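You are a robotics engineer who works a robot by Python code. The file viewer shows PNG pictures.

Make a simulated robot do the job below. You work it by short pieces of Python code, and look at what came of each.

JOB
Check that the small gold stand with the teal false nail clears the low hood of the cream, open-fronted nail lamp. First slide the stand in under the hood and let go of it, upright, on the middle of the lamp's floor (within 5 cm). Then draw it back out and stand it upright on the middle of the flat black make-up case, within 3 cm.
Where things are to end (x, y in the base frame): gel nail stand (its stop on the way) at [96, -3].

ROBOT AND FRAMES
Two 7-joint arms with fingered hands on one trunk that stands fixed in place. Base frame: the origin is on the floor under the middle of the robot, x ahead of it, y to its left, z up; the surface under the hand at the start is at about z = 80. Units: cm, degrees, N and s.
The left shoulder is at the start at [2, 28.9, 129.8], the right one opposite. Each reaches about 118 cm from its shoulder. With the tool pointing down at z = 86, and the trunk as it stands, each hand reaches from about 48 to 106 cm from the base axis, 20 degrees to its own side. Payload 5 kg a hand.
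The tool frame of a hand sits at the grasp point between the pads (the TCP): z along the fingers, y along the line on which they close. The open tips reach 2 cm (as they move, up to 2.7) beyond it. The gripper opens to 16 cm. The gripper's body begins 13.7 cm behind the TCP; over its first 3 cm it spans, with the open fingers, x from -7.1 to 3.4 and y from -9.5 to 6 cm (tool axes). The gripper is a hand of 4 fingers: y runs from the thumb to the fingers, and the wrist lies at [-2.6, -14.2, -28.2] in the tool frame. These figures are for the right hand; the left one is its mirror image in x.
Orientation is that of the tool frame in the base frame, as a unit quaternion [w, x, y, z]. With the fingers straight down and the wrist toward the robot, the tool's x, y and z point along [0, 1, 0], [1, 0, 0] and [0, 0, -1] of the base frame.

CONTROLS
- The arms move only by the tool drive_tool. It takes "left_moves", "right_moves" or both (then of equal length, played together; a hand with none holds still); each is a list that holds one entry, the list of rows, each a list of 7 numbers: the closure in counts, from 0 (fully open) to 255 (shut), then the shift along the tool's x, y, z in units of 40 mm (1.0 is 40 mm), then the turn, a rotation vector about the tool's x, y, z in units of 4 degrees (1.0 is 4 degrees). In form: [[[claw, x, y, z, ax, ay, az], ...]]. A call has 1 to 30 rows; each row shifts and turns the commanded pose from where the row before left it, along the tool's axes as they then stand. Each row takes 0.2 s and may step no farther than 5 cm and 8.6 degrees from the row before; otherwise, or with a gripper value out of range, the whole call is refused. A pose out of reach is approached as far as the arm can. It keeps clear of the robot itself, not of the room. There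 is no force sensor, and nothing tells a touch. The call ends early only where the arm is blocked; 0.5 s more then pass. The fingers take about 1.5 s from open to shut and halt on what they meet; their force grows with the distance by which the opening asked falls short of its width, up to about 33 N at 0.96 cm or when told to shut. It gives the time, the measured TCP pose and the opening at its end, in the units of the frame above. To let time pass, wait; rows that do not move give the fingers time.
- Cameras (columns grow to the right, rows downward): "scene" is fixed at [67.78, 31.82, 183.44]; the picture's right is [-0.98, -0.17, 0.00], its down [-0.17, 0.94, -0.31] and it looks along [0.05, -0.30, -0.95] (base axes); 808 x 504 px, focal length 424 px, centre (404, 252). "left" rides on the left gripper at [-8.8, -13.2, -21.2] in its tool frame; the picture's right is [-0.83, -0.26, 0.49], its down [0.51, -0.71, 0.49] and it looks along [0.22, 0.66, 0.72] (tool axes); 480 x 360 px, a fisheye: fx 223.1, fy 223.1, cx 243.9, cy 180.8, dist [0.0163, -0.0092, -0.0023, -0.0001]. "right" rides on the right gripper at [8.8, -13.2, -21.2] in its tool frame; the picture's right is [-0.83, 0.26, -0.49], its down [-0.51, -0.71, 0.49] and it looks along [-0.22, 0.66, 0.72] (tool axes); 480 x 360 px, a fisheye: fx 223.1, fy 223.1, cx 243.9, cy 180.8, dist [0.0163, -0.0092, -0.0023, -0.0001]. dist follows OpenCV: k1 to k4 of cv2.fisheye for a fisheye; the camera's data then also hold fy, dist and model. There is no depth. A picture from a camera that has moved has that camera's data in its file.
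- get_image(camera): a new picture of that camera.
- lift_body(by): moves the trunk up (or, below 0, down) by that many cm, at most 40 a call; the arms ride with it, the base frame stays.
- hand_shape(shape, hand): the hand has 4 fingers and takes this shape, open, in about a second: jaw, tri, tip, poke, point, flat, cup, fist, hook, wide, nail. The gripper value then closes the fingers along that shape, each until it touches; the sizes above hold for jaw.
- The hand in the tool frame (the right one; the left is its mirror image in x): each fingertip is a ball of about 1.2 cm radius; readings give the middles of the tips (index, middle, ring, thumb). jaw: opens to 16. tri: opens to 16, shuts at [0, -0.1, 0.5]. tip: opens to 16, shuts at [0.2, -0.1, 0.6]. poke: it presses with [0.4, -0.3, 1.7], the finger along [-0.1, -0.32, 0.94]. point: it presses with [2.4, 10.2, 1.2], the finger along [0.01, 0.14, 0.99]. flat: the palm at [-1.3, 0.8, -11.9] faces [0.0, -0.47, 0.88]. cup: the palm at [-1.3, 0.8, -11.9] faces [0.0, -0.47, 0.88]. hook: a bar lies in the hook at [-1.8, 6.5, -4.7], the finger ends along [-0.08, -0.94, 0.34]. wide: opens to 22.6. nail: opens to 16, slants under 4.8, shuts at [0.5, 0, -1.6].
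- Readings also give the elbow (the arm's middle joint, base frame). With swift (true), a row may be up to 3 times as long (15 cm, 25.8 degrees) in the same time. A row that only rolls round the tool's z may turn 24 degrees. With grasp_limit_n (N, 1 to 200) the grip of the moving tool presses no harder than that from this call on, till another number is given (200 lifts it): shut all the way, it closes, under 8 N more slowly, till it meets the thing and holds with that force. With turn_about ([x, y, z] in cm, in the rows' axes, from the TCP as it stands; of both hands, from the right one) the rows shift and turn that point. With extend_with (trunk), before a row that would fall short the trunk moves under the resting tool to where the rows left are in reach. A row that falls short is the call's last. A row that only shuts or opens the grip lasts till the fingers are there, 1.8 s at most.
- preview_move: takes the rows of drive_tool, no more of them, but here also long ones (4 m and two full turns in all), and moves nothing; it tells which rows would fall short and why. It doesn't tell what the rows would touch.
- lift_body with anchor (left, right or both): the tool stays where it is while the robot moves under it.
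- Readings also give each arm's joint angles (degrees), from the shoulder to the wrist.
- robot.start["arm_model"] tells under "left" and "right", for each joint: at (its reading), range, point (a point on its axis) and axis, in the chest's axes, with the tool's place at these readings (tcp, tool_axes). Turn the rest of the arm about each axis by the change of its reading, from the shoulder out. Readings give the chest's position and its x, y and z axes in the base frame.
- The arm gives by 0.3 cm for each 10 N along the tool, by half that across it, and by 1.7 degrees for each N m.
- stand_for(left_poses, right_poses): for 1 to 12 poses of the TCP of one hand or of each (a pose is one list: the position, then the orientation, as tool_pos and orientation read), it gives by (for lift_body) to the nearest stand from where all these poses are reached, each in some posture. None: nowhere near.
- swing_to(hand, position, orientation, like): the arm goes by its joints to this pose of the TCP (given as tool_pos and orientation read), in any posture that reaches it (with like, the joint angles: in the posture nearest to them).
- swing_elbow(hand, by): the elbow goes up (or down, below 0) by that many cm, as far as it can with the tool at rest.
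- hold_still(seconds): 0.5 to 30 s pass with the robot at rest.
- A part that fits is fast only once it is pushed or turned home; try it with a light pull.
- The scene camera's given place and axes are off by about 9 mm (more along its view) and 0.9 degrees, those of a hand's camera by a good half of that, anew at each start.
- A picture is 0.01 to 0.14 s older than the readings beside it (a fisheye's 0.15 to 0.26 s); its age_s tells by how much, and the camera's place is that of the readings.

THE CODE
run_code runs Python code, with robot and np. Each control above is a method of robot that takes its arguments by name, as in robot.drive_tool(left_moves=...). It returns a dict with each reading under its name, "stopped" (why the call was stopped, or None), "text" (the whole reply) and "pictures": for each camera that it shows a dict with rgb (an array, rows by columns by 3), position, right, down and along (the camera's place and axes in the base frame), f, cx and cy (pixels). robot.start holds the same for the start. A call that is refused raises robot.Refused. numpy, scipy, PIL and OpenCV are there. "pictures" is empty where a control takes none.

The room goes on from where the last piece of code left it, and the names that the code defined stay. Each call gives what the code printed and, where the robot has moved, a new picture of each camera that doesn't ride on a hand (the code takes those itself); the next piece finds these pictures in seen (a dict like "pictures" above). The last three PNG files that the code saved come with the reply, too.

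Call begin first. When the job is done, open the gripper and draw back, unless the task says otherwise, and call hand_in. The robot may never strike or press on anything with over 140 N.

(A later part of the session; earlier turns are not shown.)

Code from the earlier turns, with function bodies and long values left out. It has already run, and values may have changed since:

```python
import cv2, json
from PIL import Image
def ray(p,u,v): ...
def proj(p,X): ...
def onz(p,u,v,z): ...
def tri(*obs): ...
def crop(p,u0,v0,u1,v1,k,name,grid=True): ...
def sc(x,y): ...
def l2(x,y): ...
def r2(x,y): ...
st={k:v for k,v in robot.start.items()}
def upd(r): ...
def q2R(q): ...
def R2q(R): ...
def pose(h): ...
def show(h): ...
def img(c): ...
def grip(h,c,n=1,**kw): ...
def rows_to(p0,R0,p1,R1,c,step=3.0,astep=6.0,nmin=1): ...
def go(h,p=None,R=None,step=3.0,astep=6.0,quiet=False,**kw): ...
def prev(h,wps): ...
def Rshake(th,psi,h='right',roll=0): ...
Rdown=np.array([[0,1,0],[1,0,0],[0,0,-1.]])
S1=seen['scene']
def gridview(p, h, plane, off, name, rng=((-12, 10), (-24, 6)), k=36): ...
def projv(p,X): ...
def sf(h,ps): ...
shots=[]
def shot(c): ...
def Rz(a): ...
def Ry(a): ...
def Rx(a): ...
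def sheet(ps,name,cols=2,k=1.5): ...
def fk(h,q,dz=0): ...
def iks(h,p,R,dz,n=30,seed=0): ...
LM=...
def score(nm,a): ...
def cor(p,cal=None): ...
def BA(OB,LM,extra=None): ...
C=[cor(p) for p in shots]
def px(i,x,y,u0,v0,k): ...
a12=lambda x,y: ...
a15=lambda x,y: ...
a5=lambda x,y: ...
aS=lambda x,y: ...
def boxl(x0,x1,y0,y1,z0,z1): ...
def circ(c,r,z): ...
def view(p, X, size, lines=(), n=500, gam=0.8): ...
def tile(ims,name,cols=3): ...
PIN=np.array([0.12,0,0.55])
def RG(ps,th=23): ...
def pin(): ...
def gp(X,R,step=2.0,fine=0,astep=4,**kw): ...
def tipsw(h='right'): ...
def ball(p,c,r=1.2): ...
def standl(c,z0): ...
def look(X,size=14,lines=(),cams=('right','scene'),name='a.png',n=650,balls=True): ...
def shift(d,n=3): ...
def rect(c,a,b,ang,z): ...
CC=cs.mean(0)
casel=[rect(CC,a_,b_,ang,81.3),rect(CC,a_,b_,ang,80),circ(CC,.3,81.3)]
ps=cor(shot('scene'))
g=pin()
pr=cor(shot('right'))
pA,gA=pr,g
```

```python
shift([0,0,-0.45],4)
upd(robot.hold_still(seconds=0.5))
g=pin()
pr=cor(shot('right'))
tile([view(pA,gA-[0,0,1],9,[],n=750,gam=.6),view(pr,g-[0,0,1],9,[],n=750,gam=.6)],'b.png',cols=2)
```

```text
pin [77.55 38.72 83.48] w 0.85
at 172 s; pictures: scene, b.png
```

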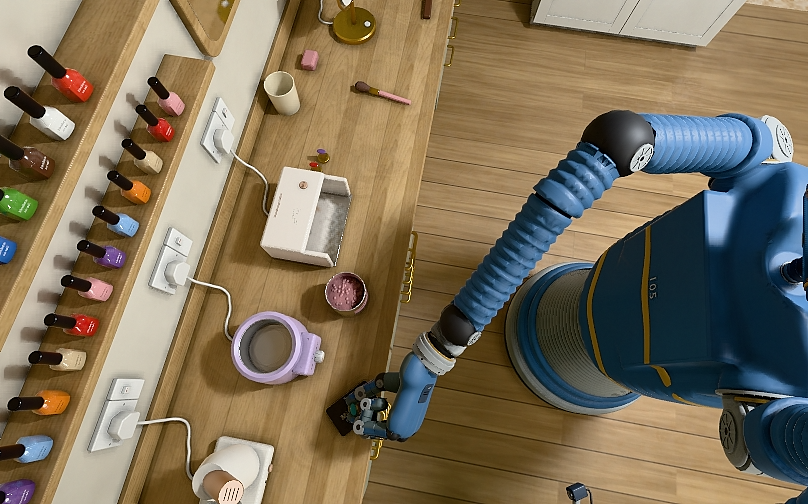

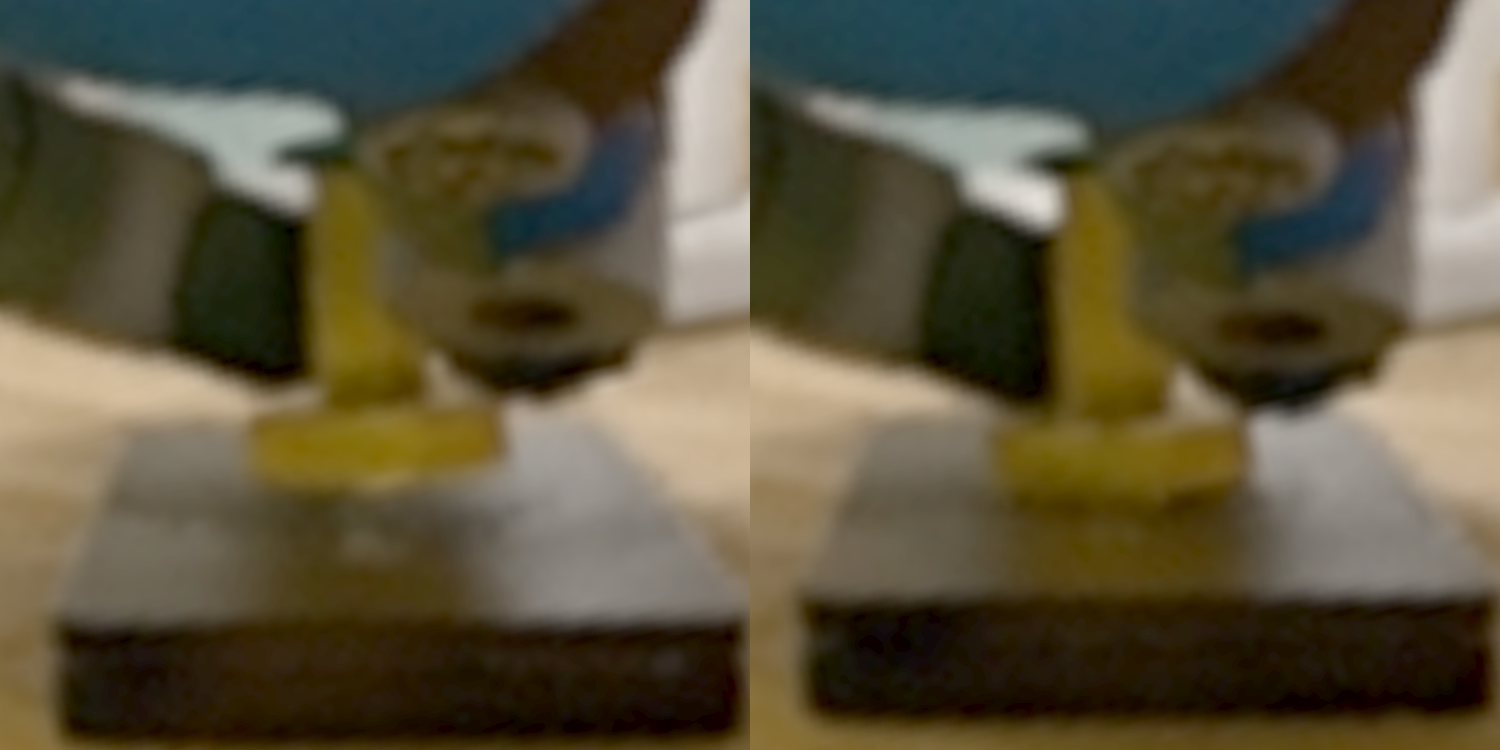

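```python
for c in (235,225,215,200,180): grip('right',c);print(c,st['right_width'])
upd(robot.hold_still(seconds=0.7))
g=pin()
pr=cor(shot('right'));ps=cor(shot('scene'))
tile([view(pr,g-[0,0,1],12,[],n=750,gam=.6),view(ps,g,14,casel,n=750,gam=.7)],'b.png',cols=2)
```

```text
235 0.99
225 1.68
215 2.22
200 3.01
180 4.17
at 185 s; pictures: scene, b.png
```

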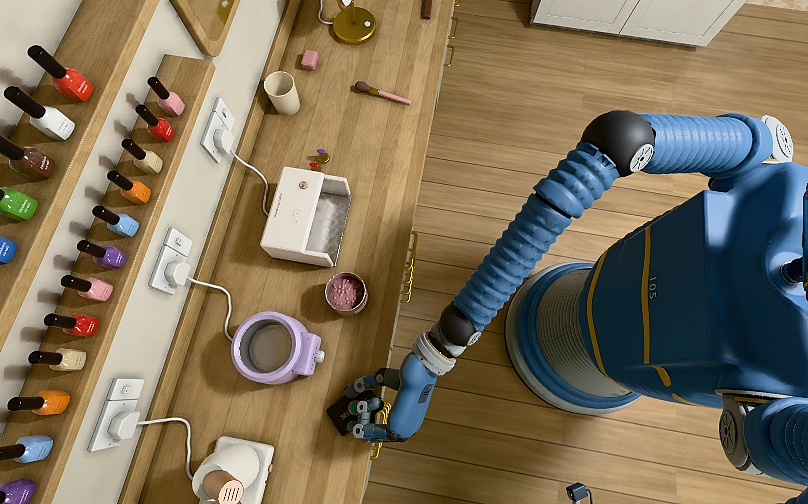

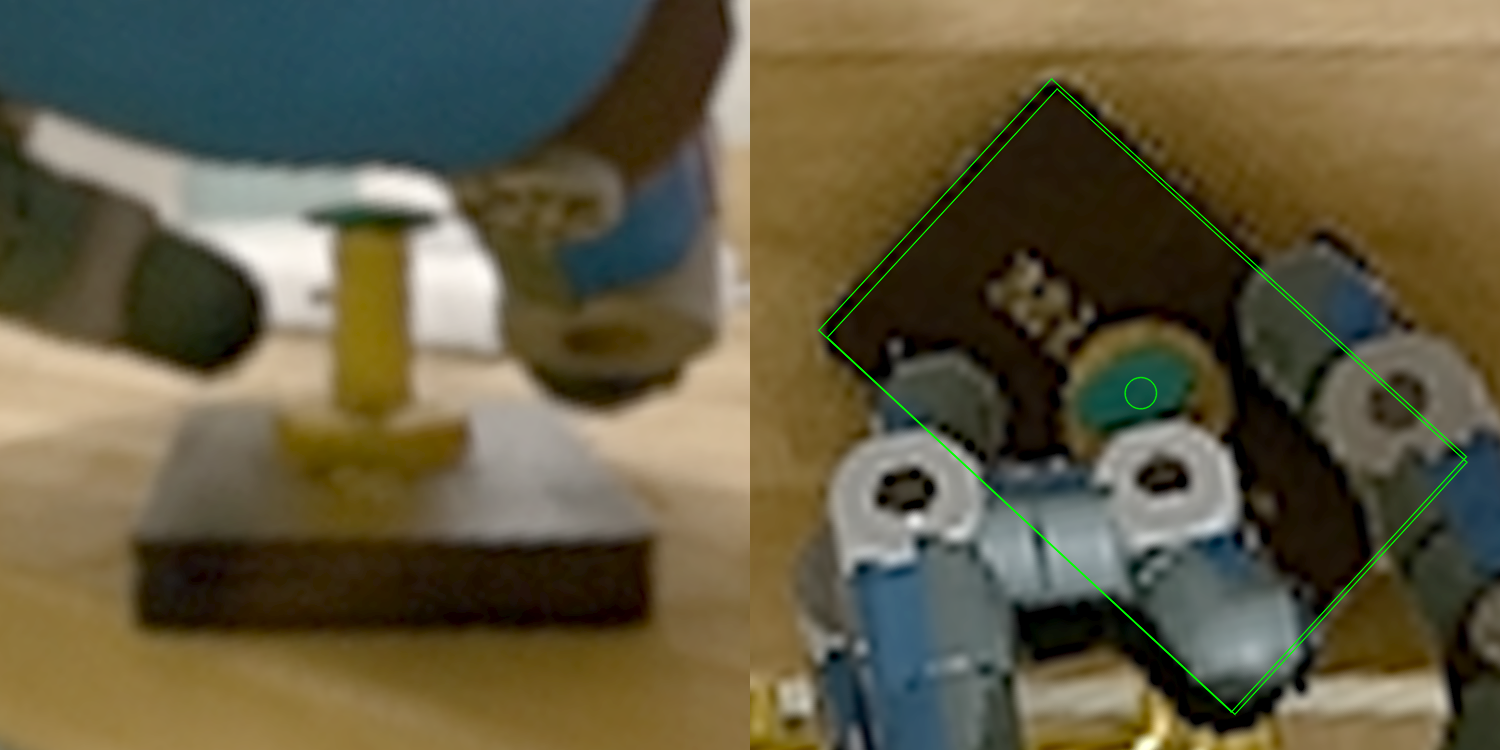

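```python
u15=np.array([np.cos(np.radians(15)),np.sin(np.radians(15)),0])
shift(-5*u15+[0,0,2.0],6)
shift([-4,-4,6],5)
gp([66,8,102],RG(8,28),step=3)
grip('right',0)
upd(robot.hold_still(seconds=2))
pr=cor(shot('right'));ps=cor(shot('scene'))
tile([view(pr,[77.4,38.6,82.5],16,standl(CC,81.25),n=700,gam=.7),view(ps,CC,16,casel+[circ(CC,3,81.3)],n=700,gam=.7)],'b.png',cols=2)
a=S1['rgb'][:, 180:470];b=ps['rgb'][:,180:470]
d=np.clip(np.abs(a.astype(int)-b).max(2)*3,0,255).astype('uint8')
Image.fromarray(np.hstack([a,b,np.dstack([d]*3)])).resize((1740,1008),Image.LANCZOS).save('a.png')
show('right');show('left')
```

```text
pin [72.77 37.38 85.4 ] w 4.17
pin [68.74 33.34 91.44] w 4.17
pin [ 65.75   7.97 102.07] err [-0.25 -0.03  0.07] ang [-0.2  0.2  0.2] w 4.14 j [156.5, 13.1, 39.6, 120.7, -10.4, 16.2, -90.3]
right pos [65.32, 7.87, 102.42] q [0.512, -0.062, 0.856, 0.034] w 15.99 
  tips [[0.04, 9.29, 0.43], [-1.56, -0.57, -7.4], [-4.51, -1.09, -8.68], [0.06, -9.35, 0.19]] 
  j [156.6, 12.9, 39.6, 120.7, -10.3, 16.2, -90.2] elbow [22.0, -36.96, 140.92] t 195.1
left pos [62.0, 58.21, 109.87] q [0.304, 0.528, 0.687, 0.396] w 15.98 
  tips [[-1.07, 9.22, 0.51], [1.91, 9.24, 0.55], [4.78, 9.33, -0.02], [0.03, -9.36, 0.38]] 
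  j [164.1, -1.7, -44.3, 136.8, -26.7, 73.2, 25.4] elbow [16.93, 29.68, 144.26] t 195.1
at 195 s; pictures: scene, b.png, a.png
```

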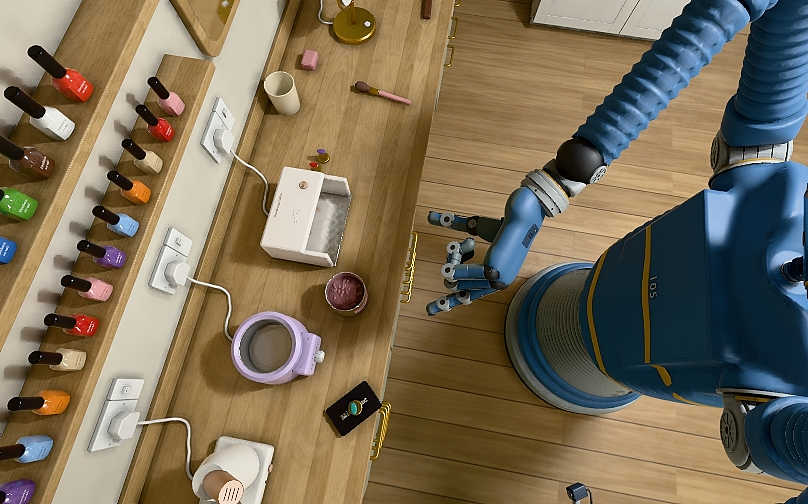

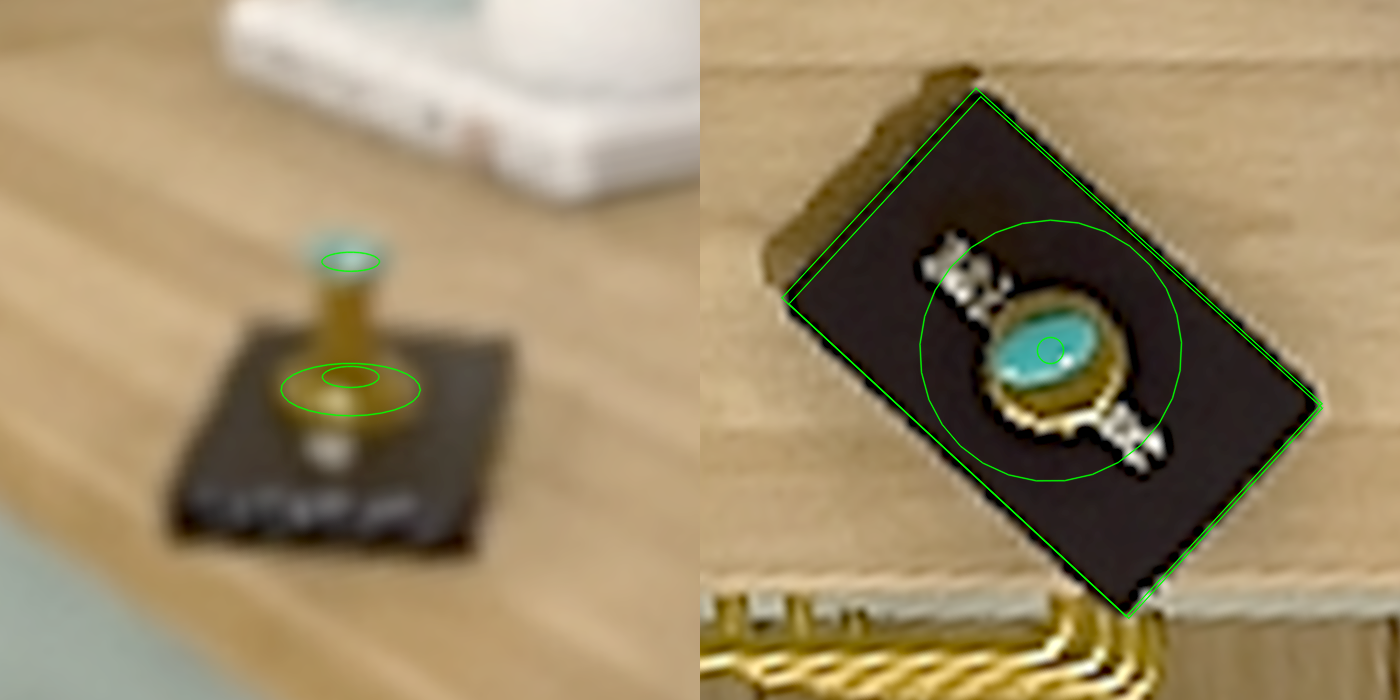

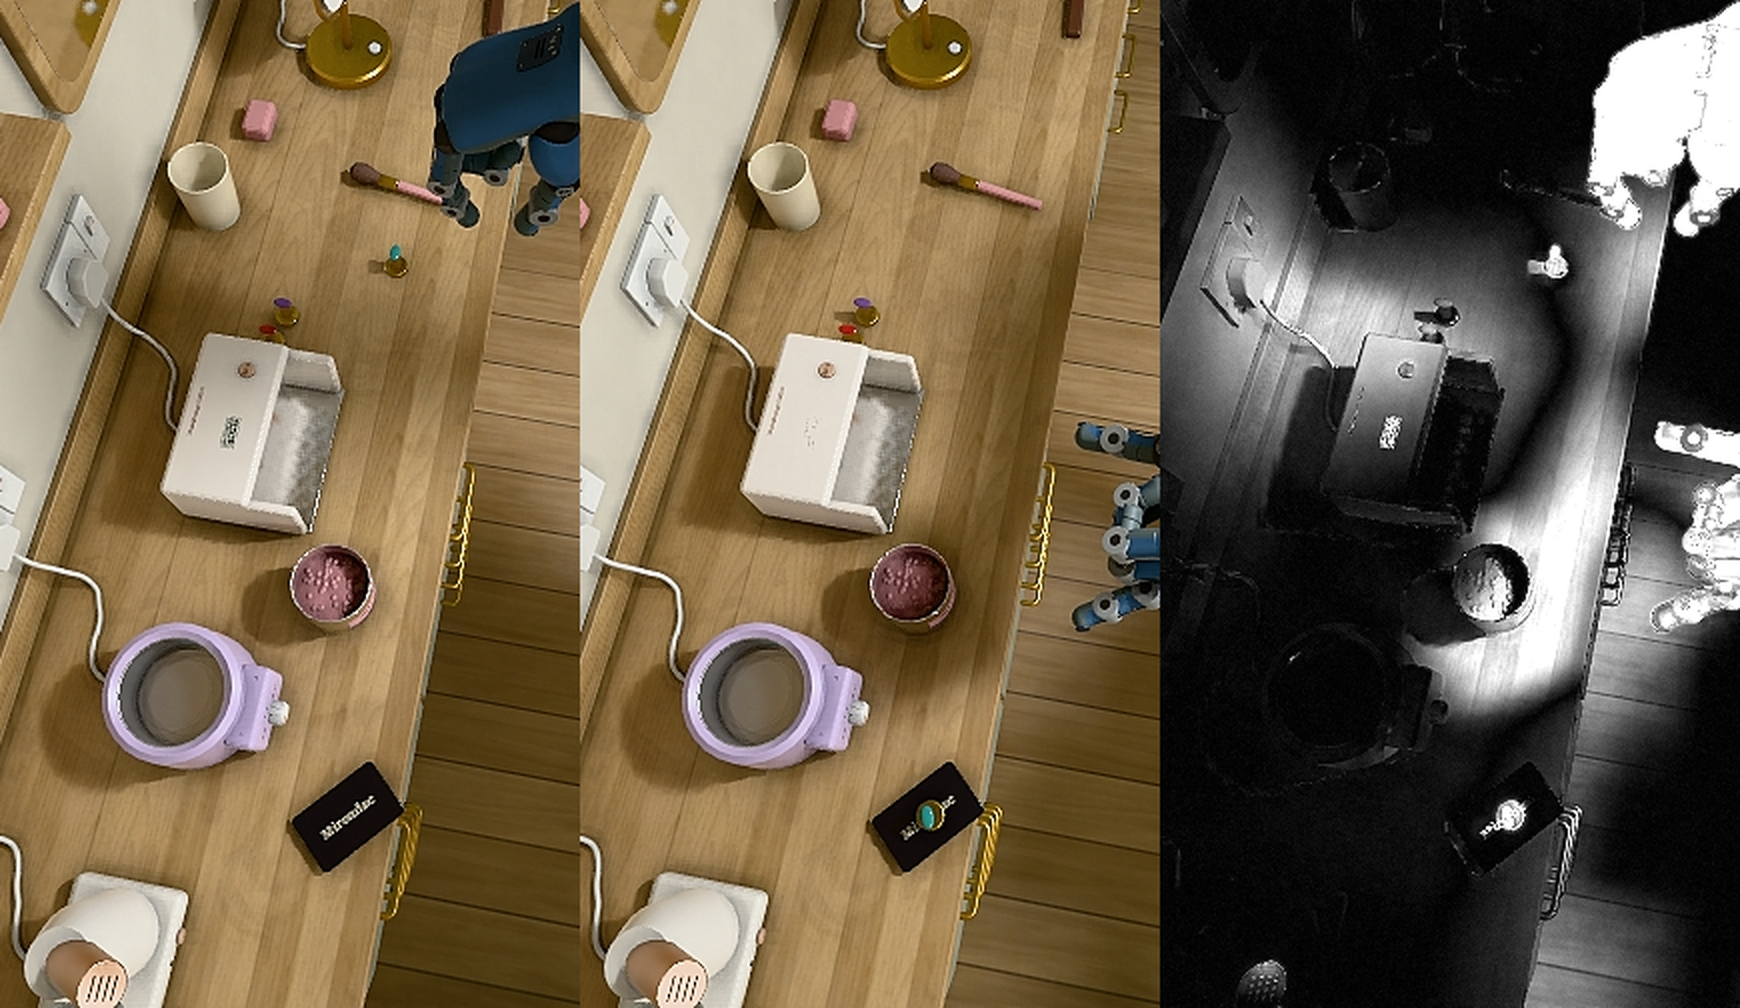

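```python
sc_=[p for p in shots if p['cam']=='scene']
def gray(p): return cv2.cvtColor(p['rgb'],cv2.COLOR_RGB2GRAY).astype('f')
for j,p in enumerate(sc_):
    out=[]
    for (u0,v0,u1,v1) in [(276,162,322,196),(256,232,305,268),(228,308,290,388)]:
        A=gray(sc_[0])[v0:v1,u0:u1];B=gray(p)[v0:v1,u0:u1]
        w=np.eye(2,3,dtype='f');_,w=cv2.findTransformECC(A,B,w,cv2.MOTION_TRANSLATION,(3,100,1e-6),None,3);out.append(w[:,2].round(2))
    print(j,out,round(float(gray(p)[208:225,291:299].mean())))
tile([view(cor(p),LM['disp'],8,n=240,gam=1.3) for p in sc_],'a.png',cols=7)
wps=[([72,-15,108],RG(0,28)),([76,-22,108],Ry(-60)@Rdown),([78,-22,104],Rz(-35)@Ry(-10)@Rdown)]
prev('right',wps)
```

```text
0 [array([-0., -0.], dtype=float32), array([-0., -0.], dtype=float32), array([-0.,  0.], dtype=float32)] 153
1 [array([-0.1 ,  0.02], dtype=float32), array([-0.15, -0.21], dtype=float32), array([-0.01, -0.08], dtype=float32)] 176
2 [array([-0.12,  0.01], dtype=float32), array([-0.14, -0.2 ], dtype=float32), array([-0.01, -0.08], dtype=float32)] 176
3 [array([-0.1 ,  0.02], dtype=float32), array([-0.13, -0.2 ], dtype=float32), array([-0.01, -0.07], dtype=float32)] 176
4 [array([-0.11,  0.02], dtype=float32), array([-0.14, -0.2 ], dtype=float32), array([-0.02, -0.08], dtype=float32)] 176
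5 [array([-0.11,  0.03], dtype=float32), array([-0.15, -0.21], dtype=float32), array([-0.02, -0.07], dtype=float32)] 176
6 [array([-0.15, -0.01], dtype=float32), array([-0.14, -0.2 ], dtype=float32), array([-0.02, -0.08], dtype=float32)] 175
7 [array([-0.14, -0.02], dtype=float32), array([-0.13, -0.2 ], dtype=float32), array([-0.01, -0.07], dtype=float32)] 174
8 [array([-0.16, -0.01], dtype=float32), array([-0.15, -0.17], dtype=float32), array([-0.01, -0.08], dtype=float32)] 220
9 [array([-0.16, -0.01], dtype=float32), array([-0.15, -0.2 ], dtype=float32), array([-0.02, -0.07], dtype=float32)] 172
10 [array([-0.11,  0.01], dtype=float32), array([-0.15, -0.2 ], dtype=float32), array([-0.02, -0.08], dtype=float32)] 173
11 [array([-0.18, -0.01], dtype=float32), array([-0.15, -0.21], dtype=float32), array([-0.02, -0.07], dtype=float32)] 172
12 [array([-0.14, -0.02], dtype=float32), array([-0.14, -0.18], dtype=float32), array([-0.03, -0.08], dtype=float32)] 217
13 [array([-0.12,  0.01], dtype=float32), array([-0.15, -0.19], dtype=float32), array([-0.02, -0.07], dtype=float32)] 218
14 [array([-0.1 ,  0.02], dtype=float32), array([-0.16, -0.25], dtype=float32), array([-0.03, -0.08], dtype=float32)] 218
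15 [array([-0.11,  0.02], dtype=float32), array([-0.14, -0.23], dtype=float32), array([-0.03, -0.09], dtype=float32)] 218
16 [array([-0.11,  0.  ], dtype=float32), array([-0.13, -0.18], dtype=float32), array([-0.02, -0.09], dtype=float32)] 218
every row is in reach
right fingertips at the last pose, as now bent (base frame): [[85.6, -27.2, 105.2], [75.7, -22.1, 111.1], [73.4, -24.2, 112.3], [70.8, -16.6, 102.1]]
at 195 s; pictures: scene, a.png
```

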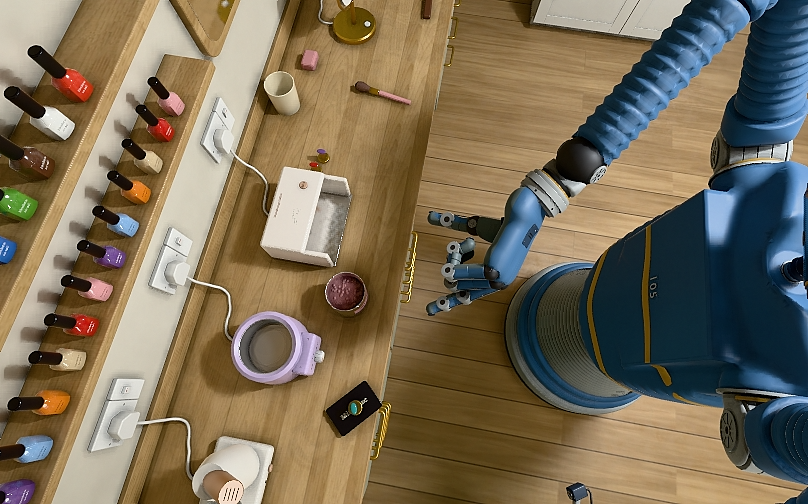

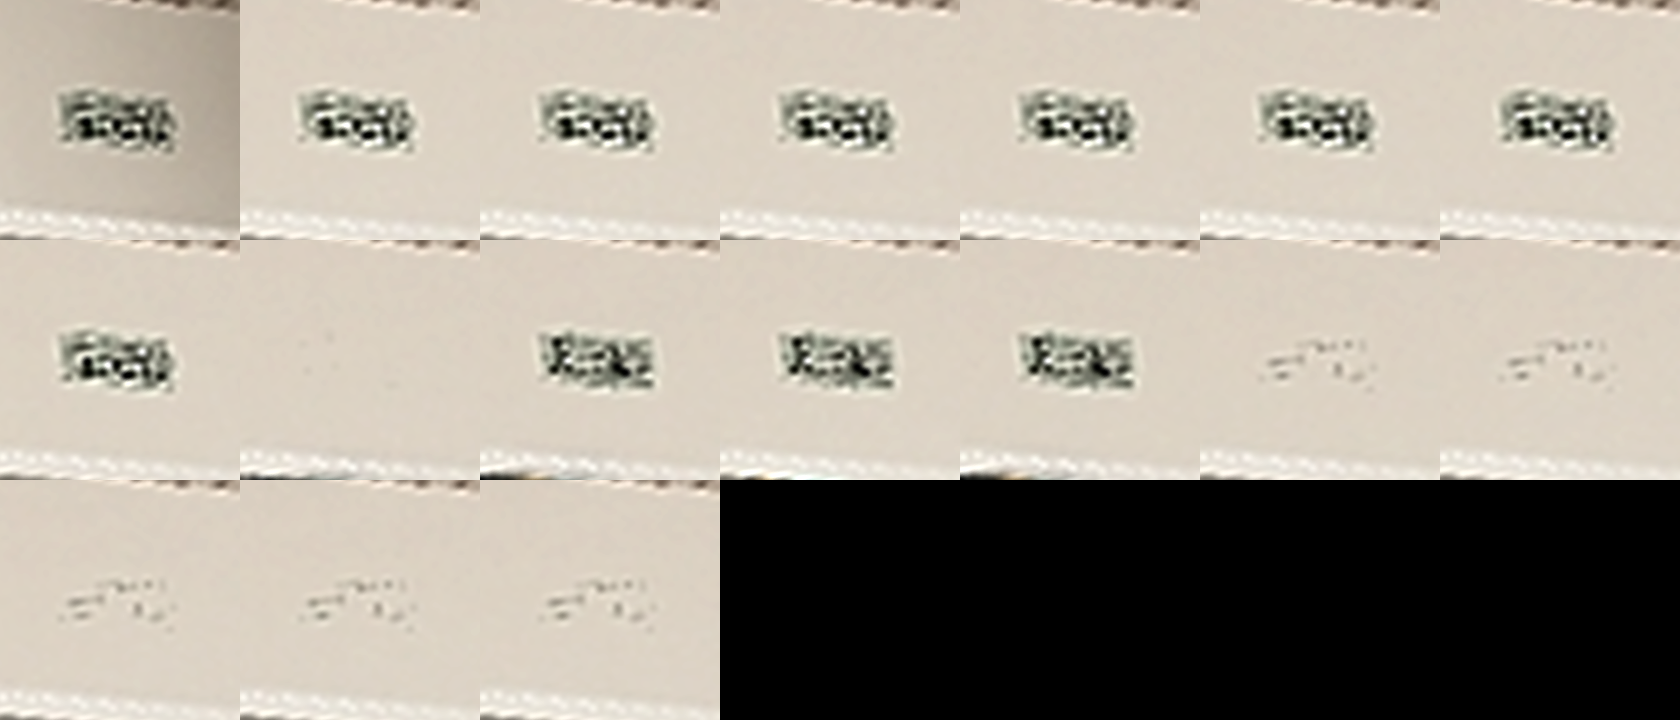

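```python
ims=[view(C[5],[99,-3,89.8],22,n=450)]
for w in wps:
    go('right',*w,step=4,astep=7)
robot.hold_still(seconds=0.5);ims.append(view(cor(shot('right')),[99,-3,89.8],22,n=450))
go('right',[72,-24,108],Rz(-25)@Ry(-25)@Rdown,step=4,astep=7)
robot.hold_still(seconds=0.5);ims.append(view(cor(shot('right')),[99,-3,89.8],22,n=450))
tile(ims,'a.png')
```

```text
right at [ 72.13 -14.99 107.96] err [ 0.13  0.01 -0.04] ang [ 0.3 -0.   0.2] w 15.99 j [162.2, 35.1, 28.1, 117.1, -21.2, -0.2, -93.3]
right at [ 76.1  -22.12 108.2 ] err [ 0.1  -0.12  0.2 ] ang [-0.1  0.  -0.3] w 15.99 j [140.2, 43.7, 44.3, 129.8, 7.0, 72.6, -61.0]
right at [ 77.89 -21.66 103.96] err [-0.11  0.34 -0.04] ang [-0.1 -0.2  0.1] w 15.99 j [138.2, 22.6, 56.5, 89.2, 86.1, 81.6, -88.1]
right at [ 71.98 -24.07 108.01] err [-0.02 -0.07  0.01] ang [ 0.2 -0.2 -0.1] w 15.99 j [148.2, 31.6, 54.4, 111.9, 71.3, 79.0, -81.0]
at 206 s; pictures: scene, a.png
```

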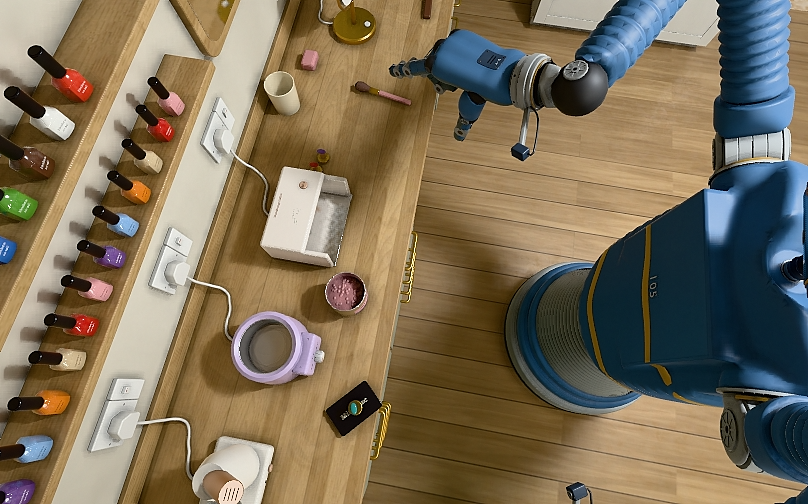

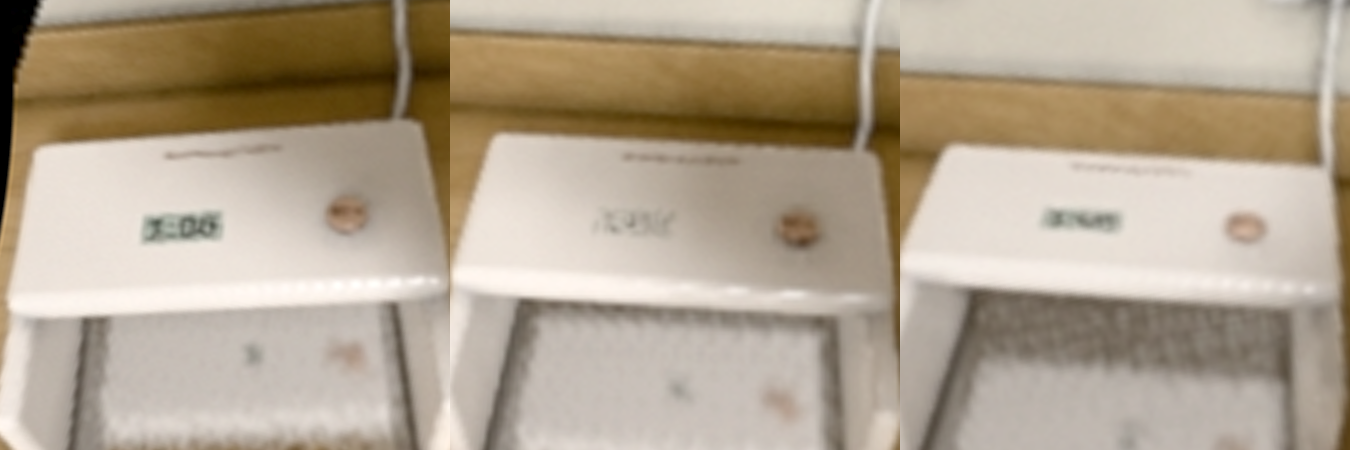

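Request:
hand_in()

```text
Handed in.
```

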